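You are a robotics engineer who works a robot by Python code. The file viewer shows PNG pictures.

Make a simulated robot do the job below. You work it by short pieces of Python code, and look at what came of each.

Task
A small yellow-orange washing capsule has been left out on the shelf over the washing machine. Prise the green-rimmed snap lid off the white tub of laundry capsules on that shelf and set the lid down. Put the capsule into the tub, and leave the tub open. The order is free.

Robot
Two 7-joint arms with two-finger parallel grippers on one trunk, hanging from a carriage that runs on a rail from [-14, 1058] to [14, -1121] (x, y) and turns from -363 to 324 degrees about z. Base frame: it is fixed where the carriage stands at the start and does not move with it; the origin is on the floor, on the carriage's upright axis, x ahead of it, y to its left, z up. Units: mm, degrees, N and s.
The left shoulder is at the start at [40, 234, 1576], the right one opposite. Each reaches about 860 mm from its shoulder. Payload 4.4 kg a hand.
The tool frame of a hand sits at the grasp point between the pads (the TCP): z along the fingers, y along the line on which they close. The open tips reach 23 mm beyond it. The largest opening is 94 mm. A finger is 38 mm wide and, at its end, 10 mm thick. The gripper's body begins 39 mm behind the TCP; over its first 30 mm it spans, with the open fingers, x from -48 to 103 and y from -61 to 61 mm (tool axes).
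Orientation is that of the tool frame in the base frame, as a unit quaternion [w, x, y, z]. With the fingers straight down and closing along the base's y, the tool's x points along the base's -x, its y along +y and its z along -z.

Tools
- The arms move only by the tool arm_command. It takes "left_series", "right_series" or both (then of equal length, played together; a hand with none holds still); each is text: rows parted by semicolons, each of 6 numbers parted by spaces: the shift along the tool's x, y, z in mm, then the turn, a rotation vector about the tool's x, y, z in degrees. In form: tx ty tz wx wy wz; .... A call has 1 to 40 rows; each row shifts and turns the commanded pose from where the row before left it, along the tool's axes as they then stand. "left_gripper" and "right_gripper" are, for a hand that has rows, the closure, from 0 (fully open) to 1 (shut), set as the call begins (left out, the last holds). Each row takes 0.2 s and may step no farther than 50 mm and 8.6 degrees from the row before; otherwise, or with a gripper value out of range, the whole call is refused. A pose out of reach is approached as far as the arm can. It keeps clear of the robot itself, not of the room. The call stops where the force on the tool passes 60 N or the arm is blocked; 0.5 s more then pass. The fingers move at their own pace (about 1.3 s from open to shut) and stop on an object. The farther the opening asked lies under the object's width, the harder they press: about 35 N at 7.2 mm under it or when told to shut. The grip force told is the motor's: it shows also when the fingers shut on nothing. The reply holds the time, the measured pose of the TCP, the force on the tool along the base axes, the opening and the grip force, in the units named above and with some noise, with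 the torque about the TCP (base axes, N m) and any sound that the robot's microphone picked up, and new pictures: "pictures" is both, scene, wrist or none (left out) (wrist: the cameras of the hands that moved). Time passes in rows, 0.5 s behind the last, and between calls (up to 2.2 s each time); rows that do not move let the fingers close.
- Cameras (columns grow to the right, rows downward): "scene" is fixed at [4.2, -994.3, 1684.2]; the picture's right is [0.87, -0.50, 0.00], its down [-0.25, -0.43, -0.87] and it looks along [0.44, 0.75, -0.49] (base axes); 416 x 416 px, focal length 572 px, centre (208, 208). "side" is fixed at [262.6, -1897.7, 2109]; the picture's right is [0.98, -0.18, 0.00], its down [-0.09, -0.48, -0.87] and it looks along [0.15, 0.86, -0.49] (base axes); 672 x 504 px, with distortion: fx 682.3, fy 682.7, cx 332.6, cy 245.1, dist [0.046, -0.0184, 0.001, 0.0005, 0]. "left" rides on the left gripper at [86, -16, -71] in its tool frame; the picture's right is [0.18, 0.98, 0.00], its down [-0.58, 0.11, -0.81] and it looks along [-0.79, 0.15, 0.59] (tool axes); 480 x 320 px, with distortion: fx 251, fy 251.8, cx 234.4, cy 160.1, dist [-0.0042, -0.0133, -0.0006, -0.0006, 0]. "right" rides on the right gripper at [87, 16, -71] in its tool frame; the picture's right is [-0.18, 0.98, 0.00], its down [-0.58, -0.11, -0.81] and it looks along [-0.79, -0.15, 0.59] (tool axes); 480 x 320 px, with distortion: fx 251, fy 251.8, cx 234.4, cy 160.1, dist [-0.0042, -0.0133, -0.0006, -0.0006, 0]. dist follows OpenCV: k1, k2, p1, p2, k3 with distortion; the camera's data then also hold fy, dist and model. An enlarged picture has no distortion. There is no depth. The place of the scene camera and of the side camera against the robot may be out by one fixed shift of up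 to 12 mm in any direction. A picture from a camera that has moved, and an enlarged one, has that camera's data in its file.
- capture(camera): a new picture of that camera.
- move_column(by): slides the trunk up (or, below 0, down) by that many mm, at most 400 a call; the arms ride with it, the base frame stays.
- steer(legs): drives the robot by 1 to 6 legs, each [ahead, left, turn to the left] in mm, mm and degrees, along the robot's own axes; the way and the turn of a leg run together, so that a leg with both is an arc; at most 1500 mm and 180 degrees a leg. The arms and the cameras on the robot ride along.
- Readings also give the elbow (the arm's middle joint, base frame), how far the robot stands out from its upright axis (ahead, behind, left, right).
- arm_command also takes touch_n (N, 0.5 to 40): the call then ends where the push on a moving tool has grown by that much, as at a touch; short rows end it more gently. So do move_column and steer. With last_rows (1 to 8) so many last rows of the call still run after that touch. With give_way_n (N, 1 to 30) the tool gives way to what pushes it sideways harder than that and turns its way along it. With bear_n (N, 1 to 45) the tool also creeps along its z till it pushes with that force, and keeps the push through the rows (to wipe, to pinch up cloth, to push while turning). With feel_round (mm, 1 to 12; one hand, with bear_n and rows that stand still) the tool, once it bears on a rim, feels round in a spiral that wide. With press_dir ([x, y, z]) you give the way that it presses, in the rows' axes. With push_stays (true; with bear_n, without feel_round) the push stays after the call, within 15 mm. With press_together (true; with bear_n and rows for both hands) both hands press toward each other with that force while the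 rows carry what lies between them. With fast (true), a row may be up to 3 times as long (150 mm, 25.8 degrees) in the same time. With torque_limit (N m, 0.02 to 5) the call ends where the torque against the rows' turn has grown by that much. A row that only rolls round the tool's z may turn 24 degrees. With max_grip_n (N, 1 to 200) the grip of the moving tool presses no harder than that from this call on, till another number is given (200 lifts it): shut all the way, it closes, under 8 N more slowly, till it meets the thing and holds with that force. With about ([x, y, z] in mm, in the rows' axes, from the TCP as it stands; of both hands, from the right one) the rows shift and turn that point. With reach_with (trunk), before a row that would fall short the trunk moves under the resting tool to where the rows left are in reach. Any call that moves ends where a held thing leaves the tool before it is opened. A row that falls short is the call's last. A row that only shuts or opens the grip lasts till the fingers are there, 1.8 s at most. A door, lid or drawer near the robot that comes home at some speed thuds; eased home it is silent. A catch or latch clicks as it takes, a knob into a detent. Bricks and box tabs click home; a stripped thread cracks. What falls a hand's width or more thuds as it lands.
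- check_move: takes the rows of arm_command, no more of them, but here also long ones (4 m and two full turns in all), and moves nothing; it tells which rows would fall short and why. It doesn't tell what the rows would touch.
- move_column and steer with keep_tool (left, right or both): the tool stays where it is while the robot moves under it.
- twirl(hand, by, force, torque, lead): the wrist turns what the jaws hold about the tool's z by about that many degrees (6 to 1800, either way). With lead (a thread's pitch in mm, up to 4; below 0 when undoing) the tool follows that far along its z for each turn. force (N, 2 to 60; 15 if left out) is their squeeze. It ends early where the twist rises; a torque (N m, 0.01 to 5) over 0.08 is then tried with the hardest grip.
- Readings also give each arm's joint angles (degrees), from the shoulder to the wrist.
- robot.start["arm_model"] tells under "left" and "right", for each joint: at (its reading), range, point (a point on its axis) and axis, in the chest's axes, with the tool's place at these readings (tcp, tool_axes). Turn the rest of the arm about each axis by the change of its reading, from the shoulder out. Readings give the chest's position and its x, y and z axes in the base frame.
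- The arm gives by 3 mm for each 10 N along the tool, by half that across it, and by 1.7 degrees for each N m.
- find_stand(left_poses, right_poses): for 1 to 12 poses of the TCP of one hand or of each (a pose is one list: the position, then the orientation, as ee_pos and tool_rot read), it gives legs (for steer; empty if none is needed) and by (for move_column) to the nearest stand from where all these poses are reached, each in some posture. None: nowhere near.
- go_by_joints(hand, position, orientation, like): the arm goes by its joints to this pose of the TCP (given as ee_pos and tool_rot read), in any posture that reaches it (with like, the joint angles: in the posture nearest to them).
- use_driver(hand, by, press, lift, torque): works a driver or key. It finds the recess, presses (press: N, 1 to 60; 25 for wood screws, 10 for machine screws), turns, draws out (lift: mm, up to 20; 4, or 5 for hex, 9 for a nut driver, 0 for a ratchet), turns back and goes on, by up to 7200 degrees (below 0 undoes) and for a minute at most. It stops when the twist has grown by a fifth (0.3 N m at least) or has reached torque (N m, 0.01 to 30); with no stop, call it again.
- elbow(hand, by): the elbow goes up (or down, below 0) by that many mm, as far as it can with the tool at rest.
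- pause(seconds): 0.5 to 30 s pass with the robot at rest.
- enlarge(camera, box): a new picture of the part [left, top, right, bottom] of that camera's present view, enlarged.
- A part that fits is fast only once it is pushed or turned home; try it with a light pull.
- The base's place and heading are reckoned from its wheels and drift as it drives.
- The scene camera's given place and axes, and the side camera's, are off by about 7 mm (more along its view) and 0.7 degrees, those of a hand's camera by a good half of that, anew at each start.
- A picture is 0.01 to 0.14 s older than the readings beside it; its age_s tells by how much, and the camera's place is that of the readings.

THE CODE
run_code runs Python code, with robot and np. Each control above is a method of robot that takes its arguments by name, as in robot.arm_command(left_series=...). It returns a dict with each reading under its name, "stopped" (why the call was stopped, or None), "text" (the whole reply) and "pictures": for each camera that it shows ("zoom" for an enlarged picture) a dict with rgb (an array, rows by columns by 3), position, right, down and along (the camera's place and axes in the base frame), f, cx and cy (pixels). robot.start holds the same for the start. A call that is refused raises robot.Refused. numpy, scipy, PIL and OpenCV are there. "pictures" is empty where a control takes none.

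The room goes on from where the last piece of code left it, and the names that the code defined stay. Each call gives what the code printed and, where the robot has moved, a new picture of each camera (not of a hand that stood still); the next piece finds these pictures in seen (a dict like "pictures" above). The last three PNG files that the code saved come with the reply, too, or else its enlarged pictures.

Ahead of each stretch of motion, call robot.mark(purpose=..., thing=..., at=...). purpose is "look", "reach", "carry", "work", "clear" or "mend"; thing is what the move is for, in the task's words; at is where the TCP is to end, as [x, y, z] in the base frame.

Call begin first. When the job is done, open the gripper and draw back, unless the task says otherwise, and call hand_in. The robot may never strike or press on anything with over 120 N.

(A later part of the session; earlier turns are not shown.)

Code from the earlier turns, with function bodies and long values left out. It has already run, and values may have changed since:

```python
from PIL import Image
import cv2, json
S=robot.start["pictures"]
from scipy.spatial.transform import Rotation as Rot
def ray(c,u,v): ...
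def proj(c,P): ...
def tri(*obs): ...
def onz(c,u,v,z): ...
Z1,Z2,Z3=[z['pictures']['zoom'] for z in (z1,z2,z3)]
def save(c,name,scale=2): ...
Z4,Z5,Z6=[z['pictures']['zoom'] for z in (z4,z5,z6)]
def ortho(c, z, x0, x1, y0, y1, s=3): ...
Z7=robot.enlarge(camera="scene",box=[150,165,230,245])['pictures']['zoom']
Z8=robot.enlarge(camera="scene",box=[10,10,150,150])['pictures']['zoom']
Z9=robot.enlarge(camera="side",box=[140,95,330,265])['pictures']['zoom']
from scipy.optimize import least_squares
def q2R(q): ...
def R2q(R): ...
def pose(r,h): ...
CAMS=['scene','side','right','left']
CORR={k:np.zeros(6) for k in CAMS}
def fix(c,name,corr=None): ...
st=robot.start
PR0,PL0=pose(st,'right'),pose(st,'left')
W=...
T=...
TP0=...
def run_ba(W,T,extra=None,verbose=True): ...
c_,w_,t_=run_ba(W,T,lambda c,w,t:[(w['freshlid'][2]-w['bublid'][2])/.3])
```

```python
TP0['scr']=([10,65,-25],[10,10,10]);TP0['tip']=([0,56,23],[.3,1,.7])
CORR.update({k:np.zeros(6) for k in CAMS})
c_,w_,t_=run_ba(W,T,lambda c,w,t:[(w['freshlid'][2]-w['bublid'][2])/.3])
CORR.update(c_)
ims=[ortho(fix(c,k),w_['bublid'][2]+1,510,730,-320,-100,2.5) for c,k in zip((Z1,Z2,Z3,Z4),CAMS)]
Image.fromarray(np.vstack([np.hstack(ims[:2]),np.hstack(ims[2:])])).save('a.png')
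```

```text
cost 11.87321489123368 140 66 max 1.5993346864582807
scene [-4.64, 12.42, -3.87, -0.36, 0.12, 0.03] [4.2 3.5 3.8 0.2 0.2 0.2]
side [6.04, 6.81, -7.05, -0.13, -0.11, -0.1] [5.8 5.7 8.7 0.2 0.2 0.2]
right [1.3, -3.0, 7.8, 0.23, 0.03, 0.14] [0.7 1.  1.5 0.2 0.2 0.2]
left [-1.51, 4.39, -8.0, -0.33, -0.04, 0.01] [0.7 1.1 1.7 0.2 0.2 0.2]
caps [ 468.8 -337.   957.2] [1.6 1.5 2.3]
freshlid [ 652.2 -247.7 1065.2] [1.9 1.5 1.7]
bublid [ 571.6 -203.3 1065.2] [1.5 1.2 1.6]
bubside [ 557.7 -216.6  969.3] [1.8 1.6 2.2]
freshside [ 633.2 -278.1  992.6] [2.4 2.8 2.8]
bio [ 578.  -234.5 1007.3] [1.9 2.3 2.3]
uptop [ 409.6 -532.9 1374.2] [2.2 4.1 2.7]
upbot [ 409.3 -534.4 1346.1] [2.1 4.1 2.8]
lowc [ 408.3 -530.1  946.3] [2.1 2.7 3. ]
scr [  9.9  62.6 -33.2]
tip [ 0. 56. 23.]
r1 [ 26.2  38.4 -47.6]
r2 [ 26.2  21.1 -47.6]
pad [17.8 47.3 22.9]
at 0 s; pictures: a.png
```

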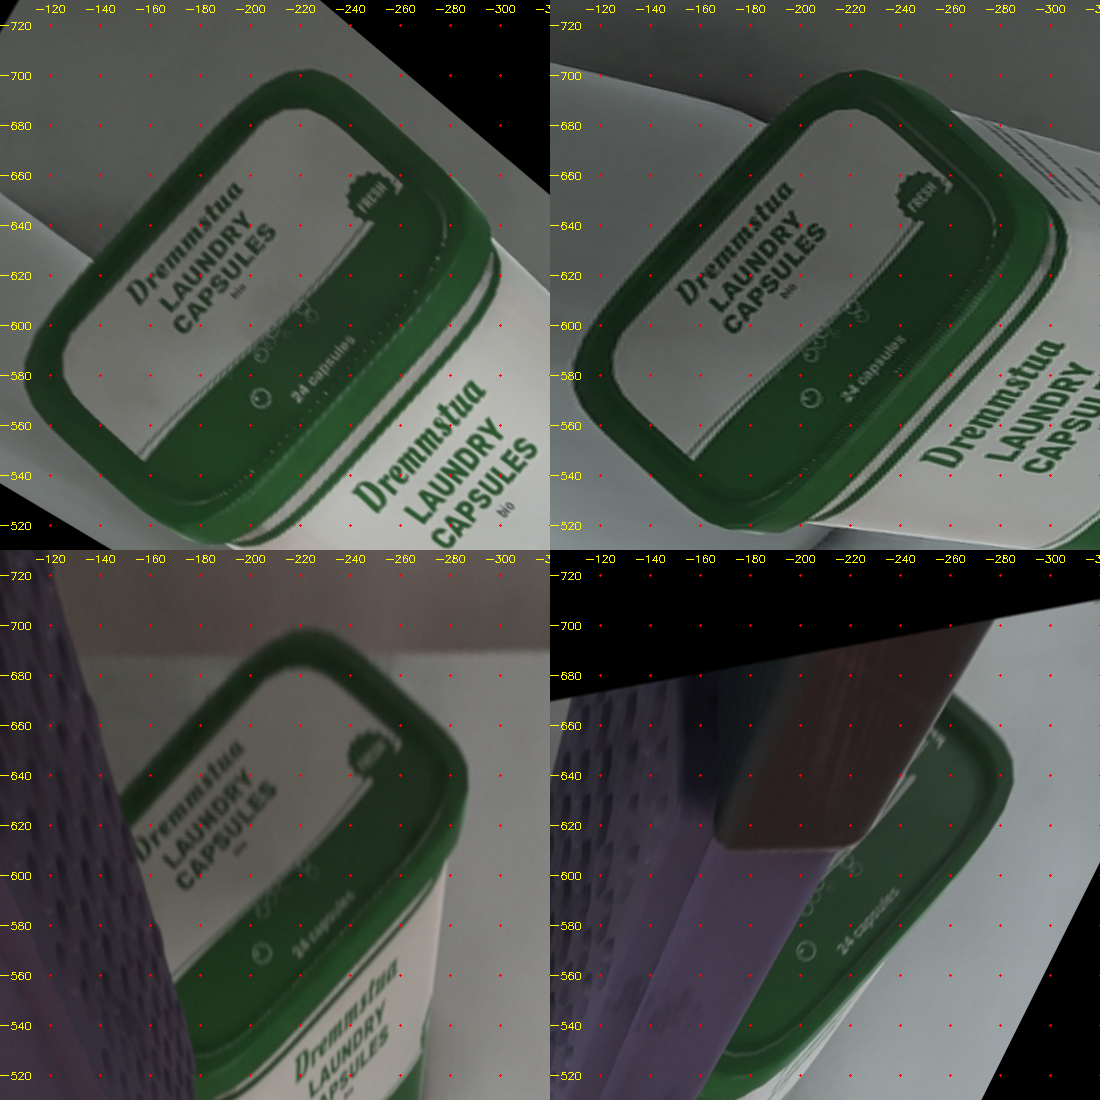

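```python
def ring(cx,cy,yaw,a,b,n,z,N=120):
    t=np.linspace(0,2*np.pi,N,endpoint=False);c,s=np.cos(t),np.sin(t)
    r=(abs(c)**n+abs(s)**n)**(-1/n);x=a*r*c;y=b*r*s
    ca,sa=np.cos(np.radians(yaw)),np.sin(np.radians(yaw))
    return np.stack([cx+ca*x-sa*y,cy+sa*x+ca*y,np.full(N,z)],1)
def sd(cam,pts3,uv):
    h=cv2.convexHull(proj(cam,pts3).astype(np.float32),returnPoints=False)[:,0];P=proj(cam,pts3)[h]
    E=np.roll(P,-1,0)-P;Nn=np.stack([E[:,1],-E[:,0]],1);Nn/=np.linalg.norm(Nn,axis=1)[:,None]
    if ((P.mean(0)-P[0])@Nn[0])>0:Nn=-Nn
    return ((np.array(uv,float)[:,None]-P[None])*Nn[None]).sum(2).max(1)
lidobs=[('scene',Z5,np.array([(620,168),(500,158),(380,152),(300,157),(250,173),(215,197),(190,237),(160,310),(135,385),(129,450),(133,485),(150,507),(178,525),(250,547),(400,575),(600,602),(800,622)])/2),
('scene',Z6,np.array([(20,109),(200,124),(400,146),(560,172),(630,195),(680,226),(703,260),(707,300),(700,400),(688,500),(670,545),(635,570),(560,585),(480,587),(300,576),(100,556)])/2),
('side',Z2,[(193,160),(200,145),(230,118),(255,102),(280,99),(350,114),(420,137),(470,157),(484,175),(480,192),(450,218),(420,238),(390,240),(300,213),(220,185),(200,175)]),
('left',Z4,np.array([(490,274),(455,268),(420,273),(380,290),(330,330),(270,388),(215,447),(185,485),(178,510),(190,537),(240,567),(300,592)])/2),
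('right',Z3,[(128,255),(135,272),(170,287),(210,293),(240,281),(300,250),(140,234),(200,187),(260,148)])]
bodyobs=[('scene',Z1,[(48,175),(50,240),(54,305),(361,200),(348,270),(336,338),(80,331),(150,345),(250,357),(310,357)]),
('scene',Z5,np.array([(177,540),(183,700),(188,820)])/2),('scene',Z6,np.array([(629,580),(609,700),(588,820)])/2),
('side',Z2,[(204,185),(209,250),(213,305),(471,205),(466,260),(461,315),(230,322),(300,350),(380,371),(410,370),(440,347)]),
('left',Z4,np.array([(600,68),(560,61),(520,72),(440,146),(360,242),(300,335)])/2),
('right',Z3,[(280,42),(255,35),(230,46),(180,90),(140,137),(133,180),(133,225)])]
def shapes(p):
    cx,cy,yaw,a,b,n,zl,zh,at,bt,nb,ab,bb,z0=p
    return np.vstack([ring(cx,cy,yaw,a,b,n,zl),ring(cx,cy,yaw,a,b,n,zh-1.5),ring(cx,cy,yaw,a-1.5,b-1.5,n,zh)]),np.vstack([ring(cx,cy,yaw,at,bt,nb,zl),ring(cx,cy,yaw,ab,bb,nb,z0+3),ring(cx,cy,yaw,ab-3,bb-3,nb,z0)])
def res(p):
    L,B=shapes(p[:14]);r=[]
    for obs,X in((lidobs,L),(bodyobs,B)):
        for k,c,uv in obs:
            cc=fix(c,k);i=CAMS.index(k);sh=p[14+2*i]*cc['right']+p[15+2*i]*cc['down']
            r+=list(sd(cc,X+sh,uv)*np.linalg.norm(X.mean(0)-cc['position'])/cc['f'])
    return np.array(r+list(p[14:]*.5))
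s=least_squares(res,[610,-198,-45,93,66,5,1058,1068,87,60,5,80,54,947]+[0]*8,loss='soft_l1',f_scale=.5)
print(dict(zip('cx,cy,yaw,a,b,n,zl,zh,at,bt,nb,ab,bb,z0'.split(','),np.round(s.x,1).tolist())),s.x[14:],s.fun.std())
TUB=s.x[:14].copy()
def overlay(c,k,curves,scale=2):
    im=cv2.resize(c['rgb'],None,fx=scale,fy=scale,interpolation=cv2.INTER_CUBIC);cc=fix(c,k)
    for X in curves:
        cv2.polylines(im,[np.round(proj(cc,X)*scale).astype(np.int32)],True,(255,0,0),1,cv2.LINE_AA)
    return im
L,B=shapes(TUB)
Image.fromarray(overlay(Z1,'scene',[L[:120],L[240:],B[120:240]])).save('a.png')
Image.fromarray(overlay(Z2,'side',[L[:120],L[240:],B[120:240]])).save('b.png')
ims=[ortho(fix(S[c],c),947,350,950,-600,300,0.8) for c in ('scene','side','right','left')]
Image.fromarray(np.vstack([np.hstack(ims[:2]),np.hstack(ims[2:])])).save('c.png')
```

```text
code9:4: RuntimeWarning: overflow encountered in power
  r=(abs(c)**n+abs(s)**n)**(-1/n);x=a*r*c;y=b*r*s
code9:4: RuntimeWarning: divide by zero encountered in power
  r=(abs(c)**n+abs(s)**n)**(-1/n);x=a*r*c;y=b*r*s
code9:4: RuntimeWarning: invalid value encountered in multiply
  r=(abs(c)**n+abs(s)**n)**(-1/n);x=a*r*c;y=b*r*s
code9:6: RuntimeWarning: invalid value encountered in subtract
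  return np.stack([cx+ca*x-sa*y,cy+sa*x+ca*y,np.full(N,z)],1)
code9:6: RuntimeWarning: invalid value encountered in add
  return np.stack([cx+ca*x-sa*y,cy+sa*x+ca*y,np.full(N,z)],1)
{'cx': 612.7, 'cy': -197.4, 'yaw': -42.1, 'a': 91.7, 'b': 55.4, 'n': 5.1, 'zl': 1056.2, 'zh': 1065.2, 'at': 85.8, 'bt': 53.5, 'nb': 4.5, 'ab': 80.1, 'bb': 50.3, 'z0': 943.9} [-0.7 -0.7 -1.4 -0.8 -0.4  0.2 -0.1 -0.4] 0.7516527667376824
at 0 s; pictures: a.png, b.png, c.png
```

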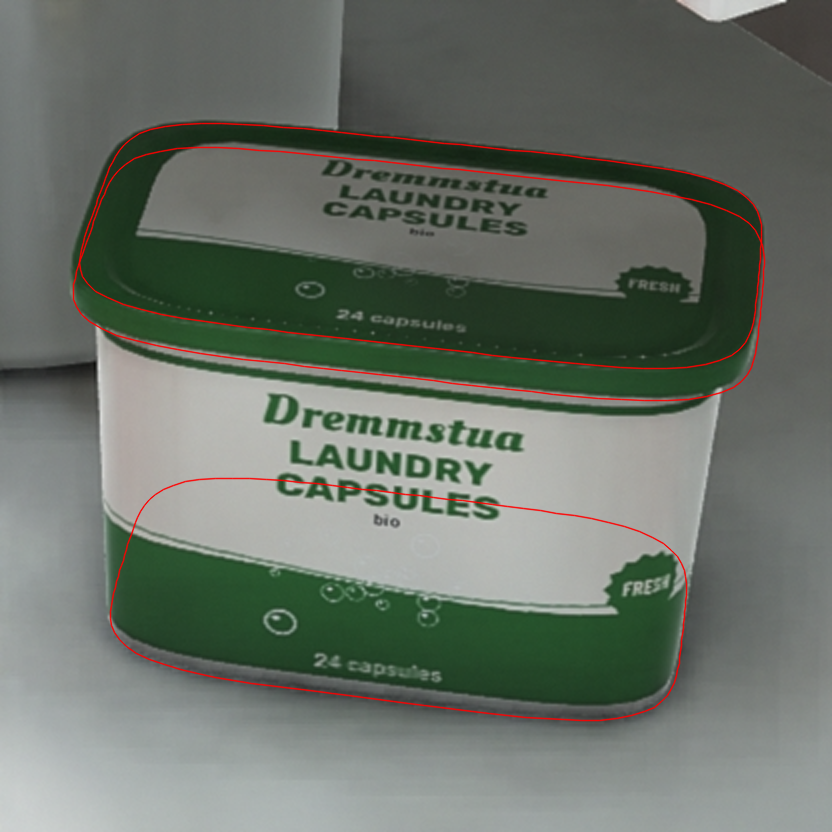

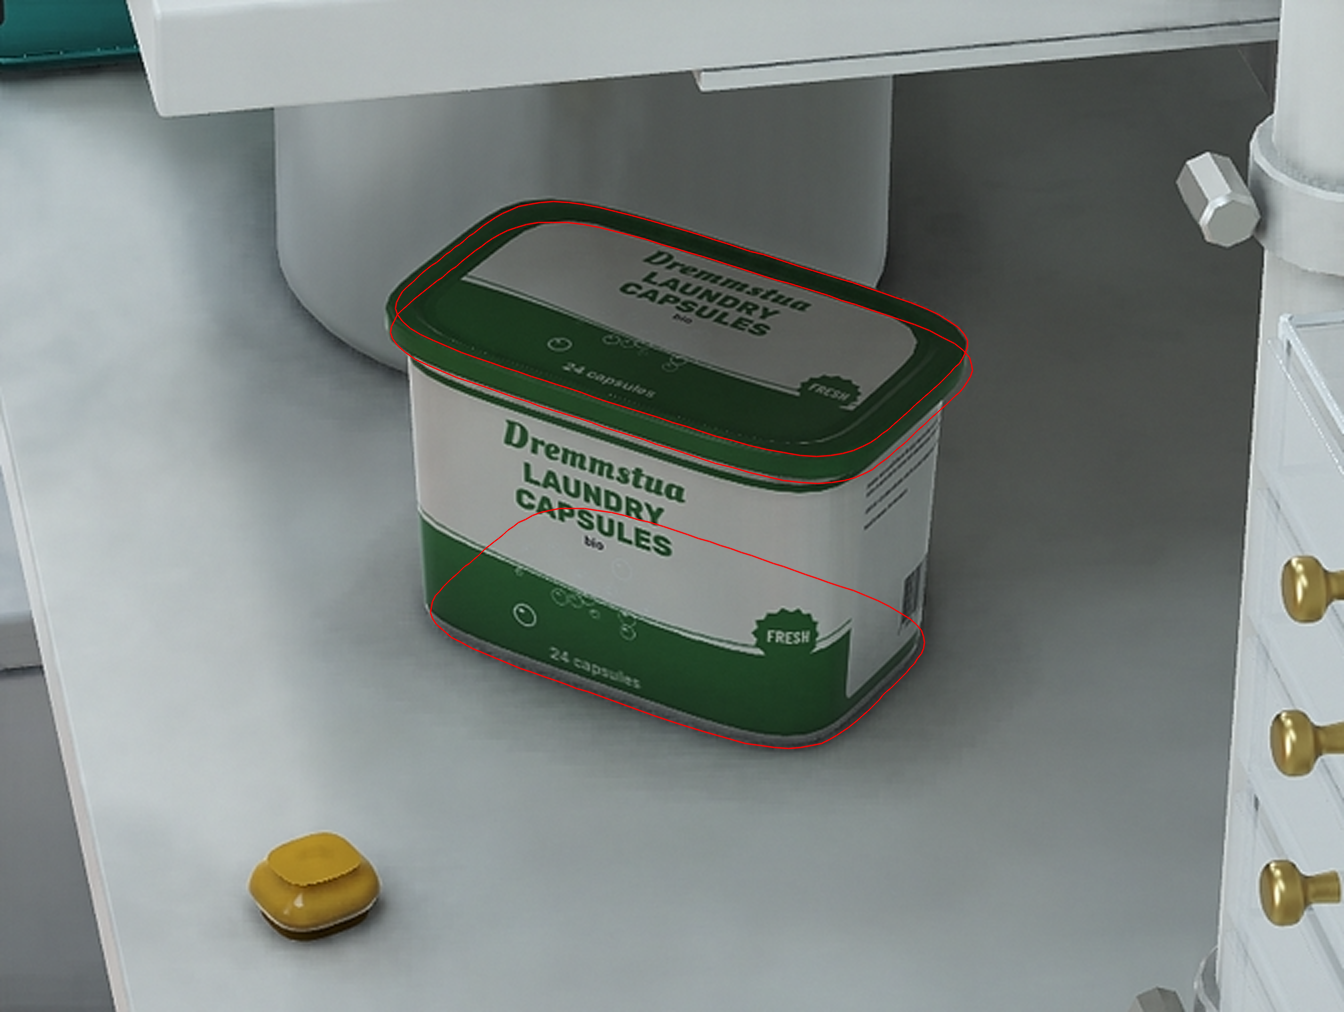

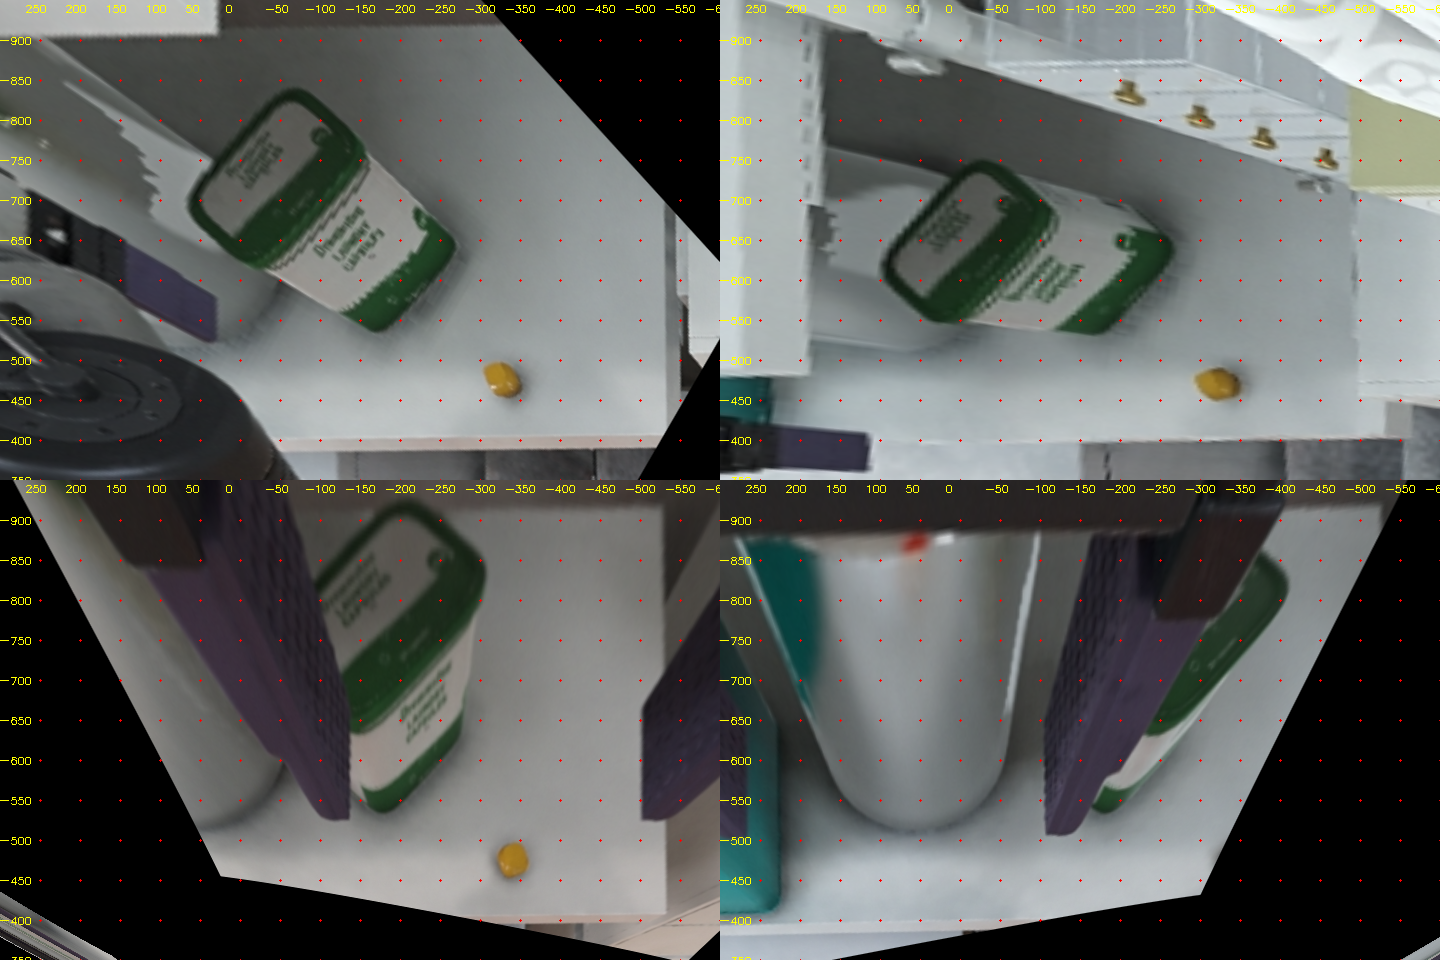

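```python
lo=np.array([590,-220,-55,80,45,3,1045,1055,70,40,3,60,35,935]+[-5]*8,float);hi=np.array([630,-180,-35,100,70,9,1065,1075,95,65,9,95,65,955]+[5]*8,float)
for init in ([610,-198,-43,92,57,5,1058,1068,86,51,5,80,46,946],[612,-197,-42,90,55,5,1056,1066,84,49,5,78,44,944]):
    s=least_squares(res,init+[0]*8,bounds=(lo,hi),diff_step=None,x_scale=1.0,jac='3-point')
    print(dict(zip('cx,cy,yaw,a,b,n,zl,zh,at,bt,nb,ab,bb,z0'.split(','),np.round(s.x,1).tolist())),s.x[14:],s.fun.std(),s.status)
print(np.sqrt(np.diag(np.linalg.inv(s.jac.T@s.jac)))[:14]*.3)
TUB=s.x[:14].copy()
L,B=shapes(TUB)
Image.fromarray(overlay(Z1,'scene',[L[:120],L[240:],B[120:240]])).save('a.png')
Z10=robot.enlarge(camera="scene",box=[165,120,295,250])['pictures']['zoom'];save(Z10,'b.png')
Z11=robot.enlarge(camera="right",box=[240,20,480,300])['pictures']['zoom'];save(Z11,'c.png')
```

```text
{'cx': 613.2, 'cy': -197.7, 'yaw': -42.3, 'a': 91.7, 'b': 54.8, 'n': 5.1, 'zl': 1055.4, 'zh': 1064.9, 'at': 86.0, 'bt': 52.7, 'nb': 4.6, 'ab': 80.1, 'bb': 49.9, 'z0': 943.2} [-1.2 -1.2 -2.  -1.4 -0.2  0.3 -0.6 -0.8] 0.7357155743756945 2
{'cx': 613.2, 'cy': -197.7, 'yaw': -42.3, 'a': 91.7, 'b': 54.8, 'n': 5.1, 'zl': 1055.4, 'zh': 1064.9, 'at': 86.0, 'bt': 52.7, 'nb': 4.6, 'ab': 80.1, 'bb': 49.9, 'z0': 943.2} [-1.2 -1.2 -2.  -1.4 -0.2  0.3 -0.6 -0.8] 0.7357143885812139 3
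[0.3 0.4 0.1 0.1 0.2 0.1 0.4 0.4 0.2 0.4 0.1 0.2 0.2 0.4]
at 0 s; pictures: a.png, b.png, c.png
```

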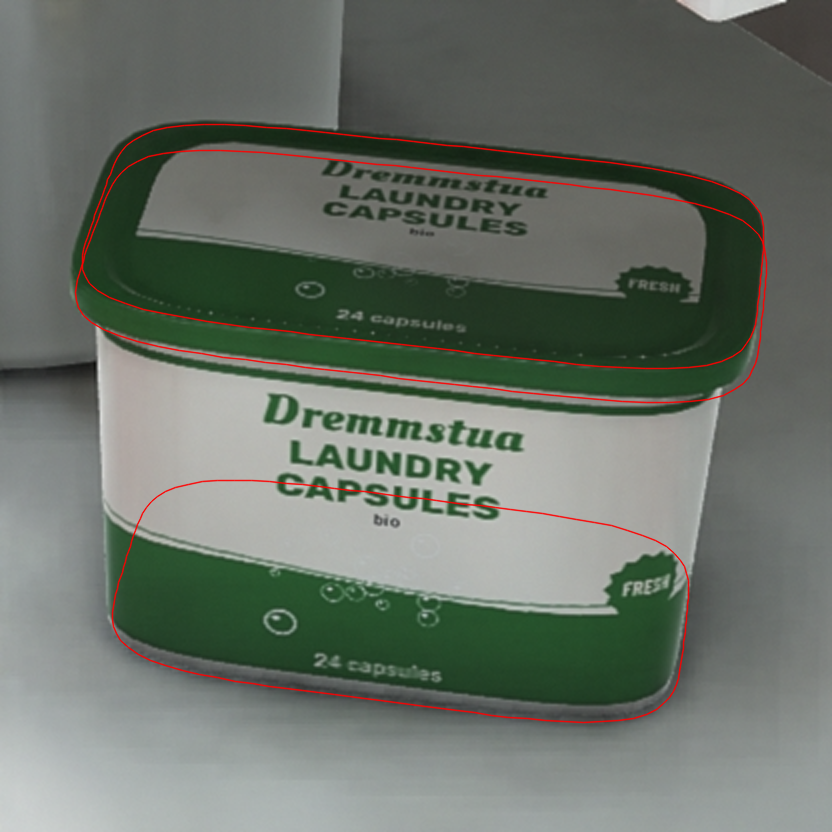

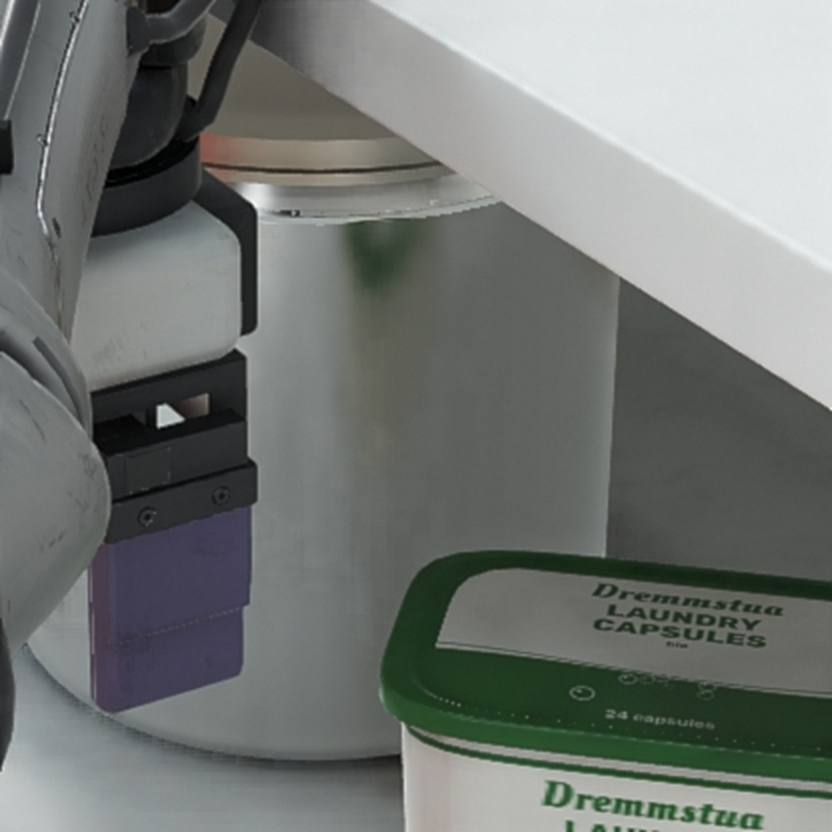

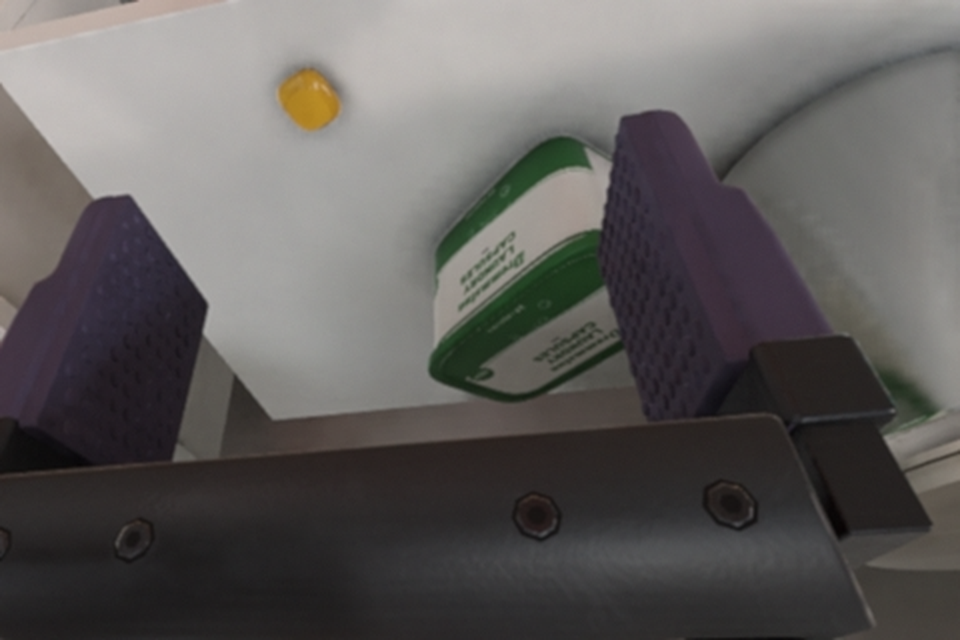

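```python
i=0
for obs in(lidobs,bodyobs):
    for k,c,uv in obs:
        print(k,s.fun[i:i+len(uv)]);i+=len(uv)
# jar: tangent rays
J=[('scene',Z10,617/2,300/2),('scene',Z10,607/2,540/2),('side',Z2,138,65),('side',Z2,139,115),('side',Z2,445,50),('side',Z2,444,115),('left',S['left'],168,120),('left',S['left'],158,172),('left',S['left'],273,125),('left',S['left'],280,180)]
def rj(p):
    r=[]
    for k,c,u,v in J:
        o,d=ray(fix(c,k),u,v);n=np.array([-d[1],d[0]]);n/=np.linalg.norm(n);r.append(abs((p[:2]-o[:2])@n)-p[2])
    return r
sj=least_squares(rj,[620,60,110]);print(sj.x,sj.fun)
o,d=ray(fix(Z10,'scene'),330/2,140/2)
for z in(1200,1230,1260,1290):
    P=o+d*(z-o[2])/d[2];print(z,np.linalg.norm(P[:2]-sj.x[:2]))
print('bracket',onz(fix(Z2,'side'),349,36,1346), 'teal',onz(fix(S['left'],'left'),338,52,946),onz(fix(S['left'],'left'),292,137,946))
Image.fromarray(overlay(Z3,'right',[L[:120],L[240:],B[120:240]])).save('a.png')
Image.fromarray(overlay(Z4,'left',[L[:120],L[240:],B[120:240]])).save('b.png')
```

```text
scene [-0.  -0.2 -0.2 -0.2 -0.3 -0.3 -0.3  0.  -0.1  0.1  0.2  0.2  0.1 -0.3 -0.1  0.2 -0.2]
scene [-0.1  0.5  0.5  0.4  0.  -0.2 -0.1 -0.1  0.2  0.2  0.2 -0.1 -0.5 -0.5 -0.   0.4]
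side [ 0.2 -1.3  0.2  0.3  0.4  1.9  1.2  0.6  0.1  0.2 -1.  -0.5  0.9  0.7  0.5  0.6]
left [ 1.2  0.7 -0.1  0.2  0.3  0.2 -0.9  0.3  0.   1.1  0.3 -0.2]
right [-0.4 -0.6  0.8 -1.2 -3.  -1.2  1.5  0.1 -3.8]
scene [ 0.   0.5 -0.2  0.2 -0.2 -0.1  0.2  0.4  0.1 -0.2]
scene [-0.3 -0.2 -0.1]
scene [-0.4 -0.2 -0.3]
side [ 0.4  0.2  0.3 -0.3  0.1  0.4  1.   1.3 -1.1  0.3  0.6]
left [-1.1 -0.3  1.   0.3 -0.6 -1. ]
right [ 0.4 -0.2 -1.3  0.4 -1.4  0.6  1. ]
[626.7  57.2 113.6] [ 0.   1.   0.1  0.3 -0.7  0.1  0.6 -1.2 -0.2  0. ]
1200 128.3417147068104
1230 197.91928829418106
1260 267.5288382109982
1290 337.1505591287642
bracket [ 548.3 -534.7 1346. ] teal [421.4 229.9 946. ] [645.1 232.7 946. ]
at 0 s; pictures: a.png, b.png
```

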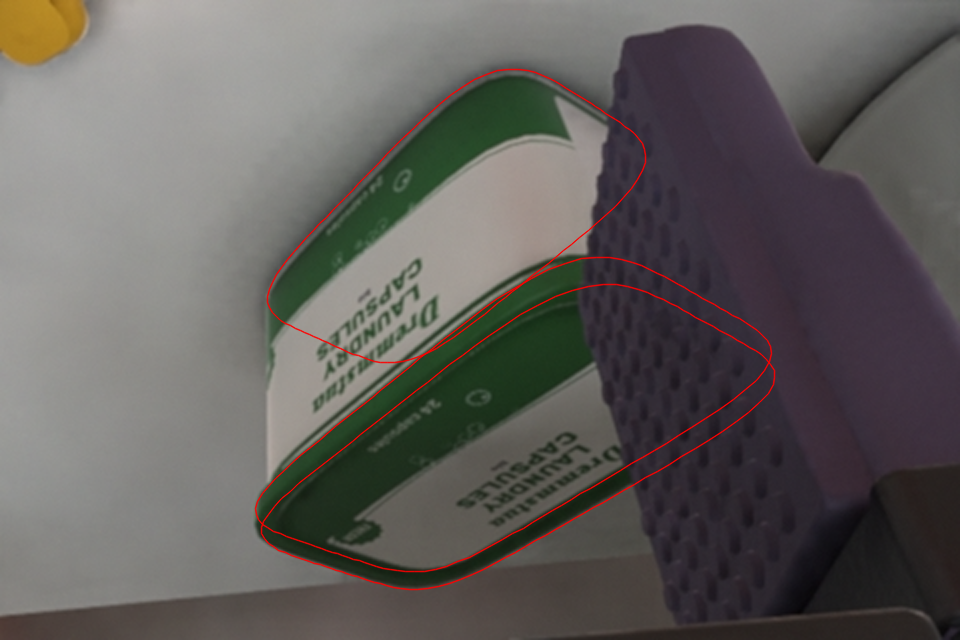

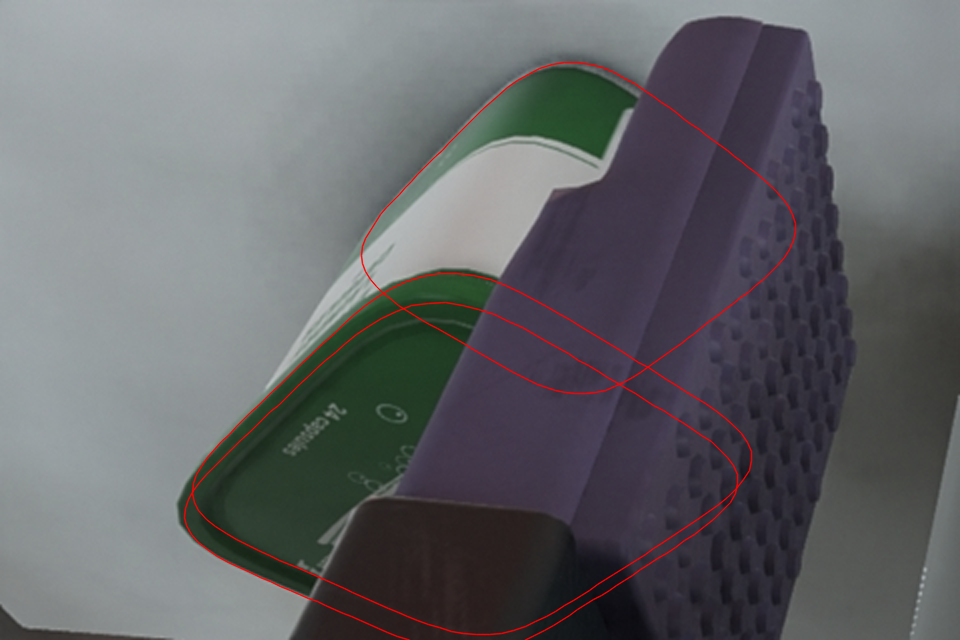

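```python
sc,sd_=fix(S['scene'],'scene'),fix(S['side'],'side')
print('washer corner',tri((sc,93,313),(sd_,235,301.5)))
print('cabinet corner',tri((sc,348,411),(sd_,311,363)))
print('basket',tri((sc,109,377),(sd_,240,351)))
AM=st['arm_model']
def fk(h,q,chest):
    m=AM[h];R=np.eye(3);t=np.zeros(3);pts=[]
    for i in range(7):
        p=np.array(m['point'][i]);a=np.array(m['axis'][i]);pts.append(R@p+t+chest)
        Ri=Rot.from_rotvec(a/np.linalg.norm(a)*np.radians(q[i]-m['at'][i])).as_matrix()
        t=R@(p-Ri@p)+t;R=R@Ri
    return R@np.array(m['tcp'])+t+chest,R@np.array(m['tool_axes']).T,np.array(pts)
def ik(h,P,R,q0,chest):
    rg=np.array(AM[h]['range'])
    def r(q):
        p,Rq,_=fk(h,q,chest);return np.r_[p-P,np.degrees(Rot.from_matrix(Rq@R.T).as_rotvec())*3,(q-q0)*.03]
    s=least_squares(r,np.clip(q0,rg[:,0]+.1,rg[:,1]-.1),bounds=(rg[:,0],rg[:,1]));return s.x,np.linalg.norm(s.fun[:6])
def frame(yaw,tilt,xdir):
    y,t=np.radians([yaw,tilt]);z=np.array([np.cos(y)*np.cos(t),np.sin(y)*np.cos(t),-np.sin(t)])
    rt=np.array([np.sin(y),-np.cos(y),0]);up=np.cross(rt,z)
    x={'up':up,'down':-up,'right':rt,'left':-rt}[xdir];return np.stack([x,np.cross(z,x),z],1)
YAW=-42.3;C=np.array([612.,-197.5,0]);U=np.array([np.cos(np.radians(YAW)),np.sin(np.radians(YAW)),0]);V=np.array([-U[1],U[0],0]);EZ=np.array([0,0,1.])
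RL=frame(YAW,15,'up');PLg=C-89*U+986*EZ
PSI=18;RR=frame(PSI,0,'right')
rg_=ring(C[0],C[1],YAW,91.7,55.3,5.1,1061,2000);apex=rg_[np.argmin(rg_@RR[:,2])];PRg=apex-18*RR[:,2]
print(PLg,apex,PRg)
from scipy.spatial.transform import Slerp
chest=np.array(st['chest position'])-[0,0,170]
for h,P0,P1,R1 in(('left',PL0,PLg-60*RL[:,2],RL),('right',PR0,PRg-50*RR[:,2],RR)):
    q=np.array(st[h+'_joint angles']);rv=Rot.from_matrix(R1@P0[1].T).as_rotvec();print(h,np.degrees(np.linalg.norm(rv)))
    for a in np.linspace(0,1,9):
        P=(P0[0]-170*EZ)*(1-a)+a*P1;R=Rot.from_rotvec(rv*a).as_matrix()@P0[1];q,e=ik(h,P,R,q,chest);pts=fk(h,q,chest)[2]
        print(round(a,2),q,round(e,1),'elb',pts[3],'wr',pts[5],'cam',P+R@[110,0,-80])
```

```text
washer corner (array([274.6,  -8.3, 830.9]), [1.9, 1.9])
cabinet corner (array([ 438.5, -625.8, 1043.5]), [4.8, 4.8])
basket (array([279.3, -51.3, 662.3]), [1.7, 1.7])
[ 546.2 -137.6  986. ] [ 520.5 -179.9 1061. ] [ 503.4 -185.5 1061. ]
left 146.66489000125708
0.0 [  52.    22.2  -80.2  127.5   58.  -105.7   97.7] 0.0 elb [ 325.4  347.  1189. ] wr [ 309.2   28.5 1261.6] cam [ 199.2   28.4 1179.6]
0.12 [ 46.7  24.2 -73.6 123.2  57.6 -95.5 102.6] 0.0 elb [ 303.5  360.  1169.2] wr [ 341.3   44.3 1246. ] cam [ 231.     2.2 1176.2]
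0.25 [ 40.9  24.9 -67.4 119.   56.6 -85.1 108.1] 0.0 elb [ 279.1  365.8 1147.4] wr [ 365.1   59.7 1224. ] cam [ 265.5  -20.  1173.7]
0.38 [ 34.7  24.4 -61.6 114.9  54.7 -74.4 114.1] 0.0 elb [ 252.4  363.6 1123.9] wr [ 380.7   71.7 1196.8] cam [ 301.8  -37.6 1171.2]
0.5 [ 28.2  22.2 -55.9 110.7  51.7 -63.8 120.7] 0.0 elb [ 223.5  351.6 1099.3] wr [ 388.8   77.3 1165.8] cam [ 338.6  -50.3 1167.6]
0.62 [ 21.6  18.1 -50.1 106.1  47.3 -53.6 127.7] 0.0 elb [ 192.2  327.5 1074.8] wr [ 391.2   74.5 1132.9] cam [ 374.6  -58.5 1162.1]
0.75 [ 15.2  11.6 -43.7 100.9  41.4 -43.9 134.7] 0.0 elb [ 158.9  288.3 1053. ] wr [ 390.1   61.8 1100.2] cam [ 408.6  -63.  1153.9]
0.88 [  9.4   2.6 -36.3  94.7  34.8 -34.7 140.7] 0.0 elb [ 126.   232.4 1039.5] wr [ 388.    39.  1069.8] cam [ 439.8  -65.  1142.8]
1.0 [  5.2  -8.7 -27.8  87.2  28.7 -25.2 144.9] 0.0 elb [ 100.3  163.  1041.2] wr [ 387.6    6.7 1043.5] cam [ 467.2  -65.8 1128.5]
right 130.8823921091
0.0 [ 22.3  52.9 -44.6 125.9  52.9 -97.3  54.9] 0.0 elb [ 152.7 -519.9 1188.4] wr [ 360.2 -268.1 1211.1] cam [ 250.2 -268.2 1129.1]
0.12 [ 24.8  51.8 -50.9 129.   38.6 -97.6  49. ] 0.0 elb [ 162.4 -514.2 1186.2] wr [ 341.5 -241.5 1208.6] cam [ 250.6 -271.5 1110.4]
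0.25 [ 26.5  51.2 -57.4 131.   23.7 -96.2  42.5] 0.0 elb [ 168.5 -510.1 1184.5] wr [ 321.6 -221.5 1198.5] cam [ 257.1 -279.1 1092. ]
0.38 [ 27.6  51.1 -63.9 131.7   8.4 -92.8  36. ] 0.0 elb [ 171.  -508.3 1183.8] wr [ 303.  -209.1 1181.8] cam [ 270.1 -289.4 1075.5]
0.5 [ 28.3  51.4 -69.9 130.9  -6.7 -87.2  30. ] 0.0 elb [ 170.7 -508.9 1184.3] wr [ 288.1 -204.6 1159.8] cam [ 289.7 -301.2 1062.3]
0.62 [ 28.8  52.  -74.9 128.6 -21.2 -79.8  25.5] 0.0 elb [ 169.3 -511.4 1186.6] wr [ 279.2 -207.8 1134.6] cam [ 315.1 -312.7 1053.7]
0.75 [ 29.7  52.9 -79.1 125.  -35.4 -71.2  23.1] 0.0 elb [ 168.8 -514.7 1190.6] wr [ 277.9 -217.6 1108.2] cam [ 345.2 -322.3 1050.4]
0.88 [ 31.1  53.6 -82.3 120.2 -49.9 -62.3  23.3] 0.0 elb [ 171.  -517.5 1195.7] wr [ 285.3 -232.6 1082.9] cam [ 378.7 -328.5 1052.9]
1.0 [ 33.5  53.9 -85.2 114.5 -65.7 -54.2  26.7] 0.0 elb [ 177.6 -518.8 1201.7] wr [ 301.7 -251.  1061. ] cam [ 413.7 -330.2 1061. ]
at 0 s; pictures: none, as the robot has not moved
```

```python
last=st
def ease(n,acc=.25):
    t=(np.arange(n)+.5)/n;v=np.minimum(1,np.minimum(t,1-t)/acc);return np.cumsum(v)/v.sum()
def line(P0,P1,n,piv=0,via=None,acc=.25):
    # poses from P0 to P1; the point piv mm behind the TCP runs on a Bezier curve through the control points via
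    rv=Rot.from_matrix(P1[1]@P0[1].T).as_rotvec();out=[]
    cp=[P0[0]-piv*P0[1][:,2]]+[np.array(v,float) for v in (via or [])]+[P1[0]-piv*P1[1][:,2]]
    for a in ease(n,acc):
        R=Rot.from_rotvec(rv*a).as_matrix()@P0[1];c=cp
        while len(c)>1:c=[c[i]*(1-a)+c[i+1]*a for i in range(len(c)-1)]
        out.append((c[0]+piv*R[:,2],R))
    return out
def rows(P0,poses):
    o=[];p,R=P0
    for p1,R1 in poses:
        o.append(' '.join('%.3f'%x for x in np.r_[R.T@(p1-p),np.degrees(Rot.from_matrix(R.T@R1).as_rotvec())]));p,R=p1,R1
    return '; '.join(o)
def show(r):
    global last;last=r;print(r['text'])
def sim(h,poses,r,step=3):
    q=np.array(r[h+'_joint angles']);ch=np.array(r['chest position'])
    for i,(P,R) in enumerate(poses):
        q,e=ik(h,P,R,q,ch);pts=fk(h,q,ch)[2]
        if i%step==0 or i==len(poses)-1:print(i,q,round(e,1),'tcp',P,'elb',pts[3],'wr',pts[5],'cam',P+R@[110,0,-80])
DZ=170
L1=(PLg-115*RL[:,2]+DZ*EZ,RL);R1=(PRg-55*RR[:,2]+DZ*EZ,RR)
pl=line(PL0,L1,24,piv=162);pr=line(PR0,R1,24,piv=162,via=[[295,-260,1350]])
sim('left',pl,st);sim('right',pr,st)
print(robot.check_move(left_series=rows(PL0,pl),right_series=rows(PR0,pr))['text'])
```

```text
0 [  51.7   22.2  -80.   127.5   57.9 -105.3   98. ] 0.0 tcp [ 308.9   27.1 1268.7] elb [ 324.4  347.  1357.6] wr [ 309.3   28.6 1430.7] cam [ 199.2   26.8 1349. ]
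3 [  47.6   22.2  -77.8  126.1   55.8 -100.2  102.8] 0.0 tcp [ 306.4   10.6 1255.7] elb [ 308.8  347.2 1338.8] wr [ 312.1   29.6 1416.5] cam [ 200.5    4.2 1340.8]
6 [ 39.1  21.7 -72.5 122.8  50.8 -88.4 112.1] 0.0 tcp [ 309.6  -24.9 1234.7] elb [ 273.5  344.7 1302.7] wr [ 317.9   31.6 1386.3] cam [ 214.9  -40.4 1331.1]
9 [ 29.9  20.1 -65.8 118.6  44.8 -74.6 122. ] 0.0 tcp [ 327.1  -59.9 1220.3] elb [ 230.7  335.8 1268.1] wr [ 324.4   33.9 1352.3] cam [ 248.3  -78.  1329.6]
12 [ 20.8  17.  -58.  114.   38.6 -60.9 131.6] 0.0 tcp [ 357.5  -83.2 1212.2] elb [ 185.2  318.1 1239.1] wr [ 330.9   36.3 1318.3] cam [ 295.2  -95.4 1332.5]
15 [ 12.1  11.9 -48.8 108.8  32.4 -47.7 140.7] 0.0 tcp [ 396.3  -90.3 1205.8] elb [ 137.4  288.3 1216.5] wr [ 337.4   38.6 1284.4] cam [ 348.2  -89.2 1333. ]
18 [  4.3   4.6 -38.3 103.4  27.2 -35.9 148.4] 0.0 tcp [ 436.8  -80.  1196.5] elb [  92.5  244.6 1203.3] wr [ 343.8   40.8 1251.3] cam [ 397.8  -61.1 1325.5]
21 [  0.5  -0.8 -31.5  99.9  24.9 -29.2 152.5] 0.0 tcp [ 459.8  -66.1 1187.8] elb [  69.8  212.3 1201.3] wr [ 347.6   42.2 1231.5] cam [ 423.5  -35.5 1315.2]
23 [ -0.1  -1.9 -30.2  99.2  24.6 -27.9 153.2] 0.0 tcp [ 464.   -62.8 1185.8] elb [  66.1  205.8 1201.4] wr [ 348.3   42.5 1227.7] cam [ 427.9  -30.  1312.7]
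0 [ 22.4  53.  -44.8 126.   52.5 -97.2  54.6] 0.0 tcp [ 360.7 -268.9 1218.8] elb [ 152.6 -520.3 1358.8] wr [ 359.5 -268.1 1380.8] cam [ 250.1 -269.3 1298.1]
3 [ 22.7  54.3 -47.4 127.   45.1 -95.2  49.8] 0.0 tcp [ 368.7 -278.5 1215.4] elb [ 150.8 -525.4 1364.7] wr [ 350.9 -266.9 1376. ] cam [ 251.2 -284.9 1283.5]
6 [ 23.5  56.4 -52.7 128.2  28.9 -89.9  40.6] 0.0 tcp [ 389.9 -292.5 1213.3] elb [ 147.9 -532.9 1373.9] wr [ 334.5 -264.6 1362.9] cam [ 263.6 -316.3 1257.5]
9 [ 24.1  57.6 -58.3 128.2  10.  -82.5  32. ] 0.0 tcp [ 415.9 -295.7 1217.8] elb [ 145.7 -536.6 1378.4] wr [ 319.6 -261.9 1343.6] cam [ 290.5 -344.4 1237.9]
12 [ 24.3  57.7 -63.3 126.8  -9.3 -73.7  25.5] 0.0 tcp [ 438.5 -285.  1226.2] elb [ 144.5 -536.3 1377.2] wr [ 308.5 -259.3 1319.4] cam [ 325.5 -360.6 1228.4]
15 [ 24.2  56.8 -67.6 123.8 -29.3 -64.1  21.6] 0.0 tcp [ 452.9 -261.4 1234. ] elb [ 144.5 -532.2 1371.1] wr [ 301.1 -256.7 1290.3] cam [ 361.8 -362.2 1226.9]
18 [ 24.1  55.1 -71.4 119.3 -50.5 -54.8  21.3] 0.0 tcp [ 456.  -229.  1235.8] elb [ 146.2 -524.8 1361.6] wr [ 297.4 -254.2 1257.3] cam [ 392.5 -349.2 1229.5]
21 [ 24.3  53.7 -73.7 115.8 -64.5 -49.9  23.2] 0.0 tcp [ 452.2 -206.8 1232.2] elb [ 148.7 -518.7 1354.8] wr [ 296.9 -252.8 1235.3] cam [ 406.7 -335.  1230.9]
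23 [ 24.3  53.4 -74.2 115.1 -67.3 -49.1  23.8] 0.0 tcp [ 451.1 -202.5 1231. ] elb [ 149.4 -517.4 1353.4] wr [ 297.  -252.5 1231. ] cam [ 409.  -331.8 1231. ]
every row is in reach
at 0 s; pictures: scene, side
```

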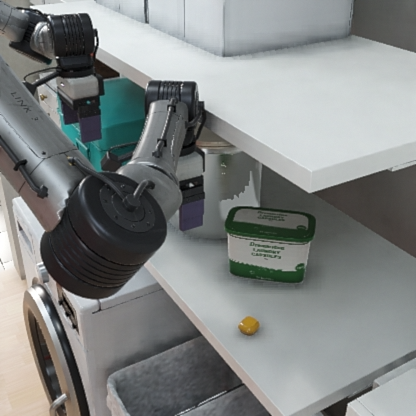

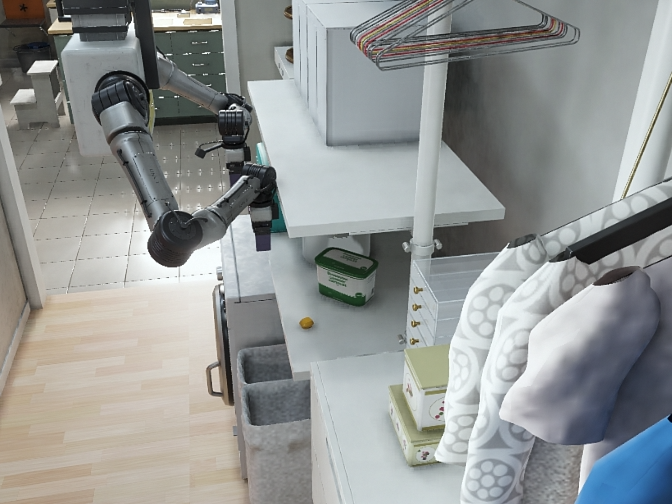

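```python
DZ=130
L1=(PLg-105*RL[:,2]+DZ*EZ,RL);R1=(PRg-55*RR[:,2]+DZ*EZ,RR)
pl=line(PL0,L1,24,piv=162,via=[[315,35,1290]]);pr=line(PR0,R1,24,piv=162,via=[[295,-260,1340]])
cam=np.array([P+R@[115,-16,-80] for P,R in pl]);print('cam clearance',np.hypot(np.maximum(400-cam[:,0],0),np.maximum(1346-cam[:,2],0)).min())
robot.mark(purpose="reach",thing="white tub of laundry capsules and its snap lid",at=PLg.tolist())
r=robot.arm_command(left_series=rows(PL0,pl),right_series=rows(PR0,pr),left_gripper=0,right_gripper=0.72);show(r)
if r['stopped'] is None:
    r=robot.move_column(by=-DZ);show(r)
```

```text
cam clearance 49.45171423478828
time_s: 1.3
left_ee_pos: [307.3, 18.6, 1262.4]
left_tool_rot: [-0.004, -0.032, 0.999, -0.027]
left_contact_force: [-0.1, 0.8, 1.2]
left_moment: [-0.03, 0.0, 0.0]
left_finger_gap: 94.0
left_finger_force: 0.1
left_joint angles: [53.1, 22.4, -82.6, 127.0, 57.7, -100.4, 102.1]
left_elbow: [328.7, 350.2, 1363.6]
right_ee_pos: [363.2, -273.9, 1217.2]
right_tool_rot: [0.023, -0.025, 0.999, -0.02]
right_contact_force: [0.3, 0.3, -0.2]
right_moment: [0.04, 0.01, 0.01]
right_finger_gap: 26.6
right_finger_force: 0.0
right_joint angles: [22.6, 53.6, -45.8, 126.5, 49.4, -96.7, 52.4]
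right_elbow: [151.3, -520.5, 1360.9]
left joints allow a turn about the tool's z of: [310.0, -80.0]
right joints allow a turn about the tool's z of: [140.0, -240.0]
the left forearm leant on something, up to 62 N
trunk travel left (down, up): [-714.0, 56.0]
robot x, y, heading: [-3.7, -0.7, -0.1]
stands out: [413.0, 94.0, 415.0, 603.0]
chest position: [0.4, -0.6, 1575.9]
chest axes: [[1.0, 0.0002, -0.0009], [-0.0002, 1.0, -0.0001], [0.0009, 0.0001, 1.0]]
hardest press of base, trunk or arm so far: 57 N
stops so far: 1
stopped in row 5 (left hand): the arm was blocked; the commanded pose is now the measured one
at 1 s; hardest press of base, trunk or arm so far: 57 N; pictures: scene, right, left, side
```

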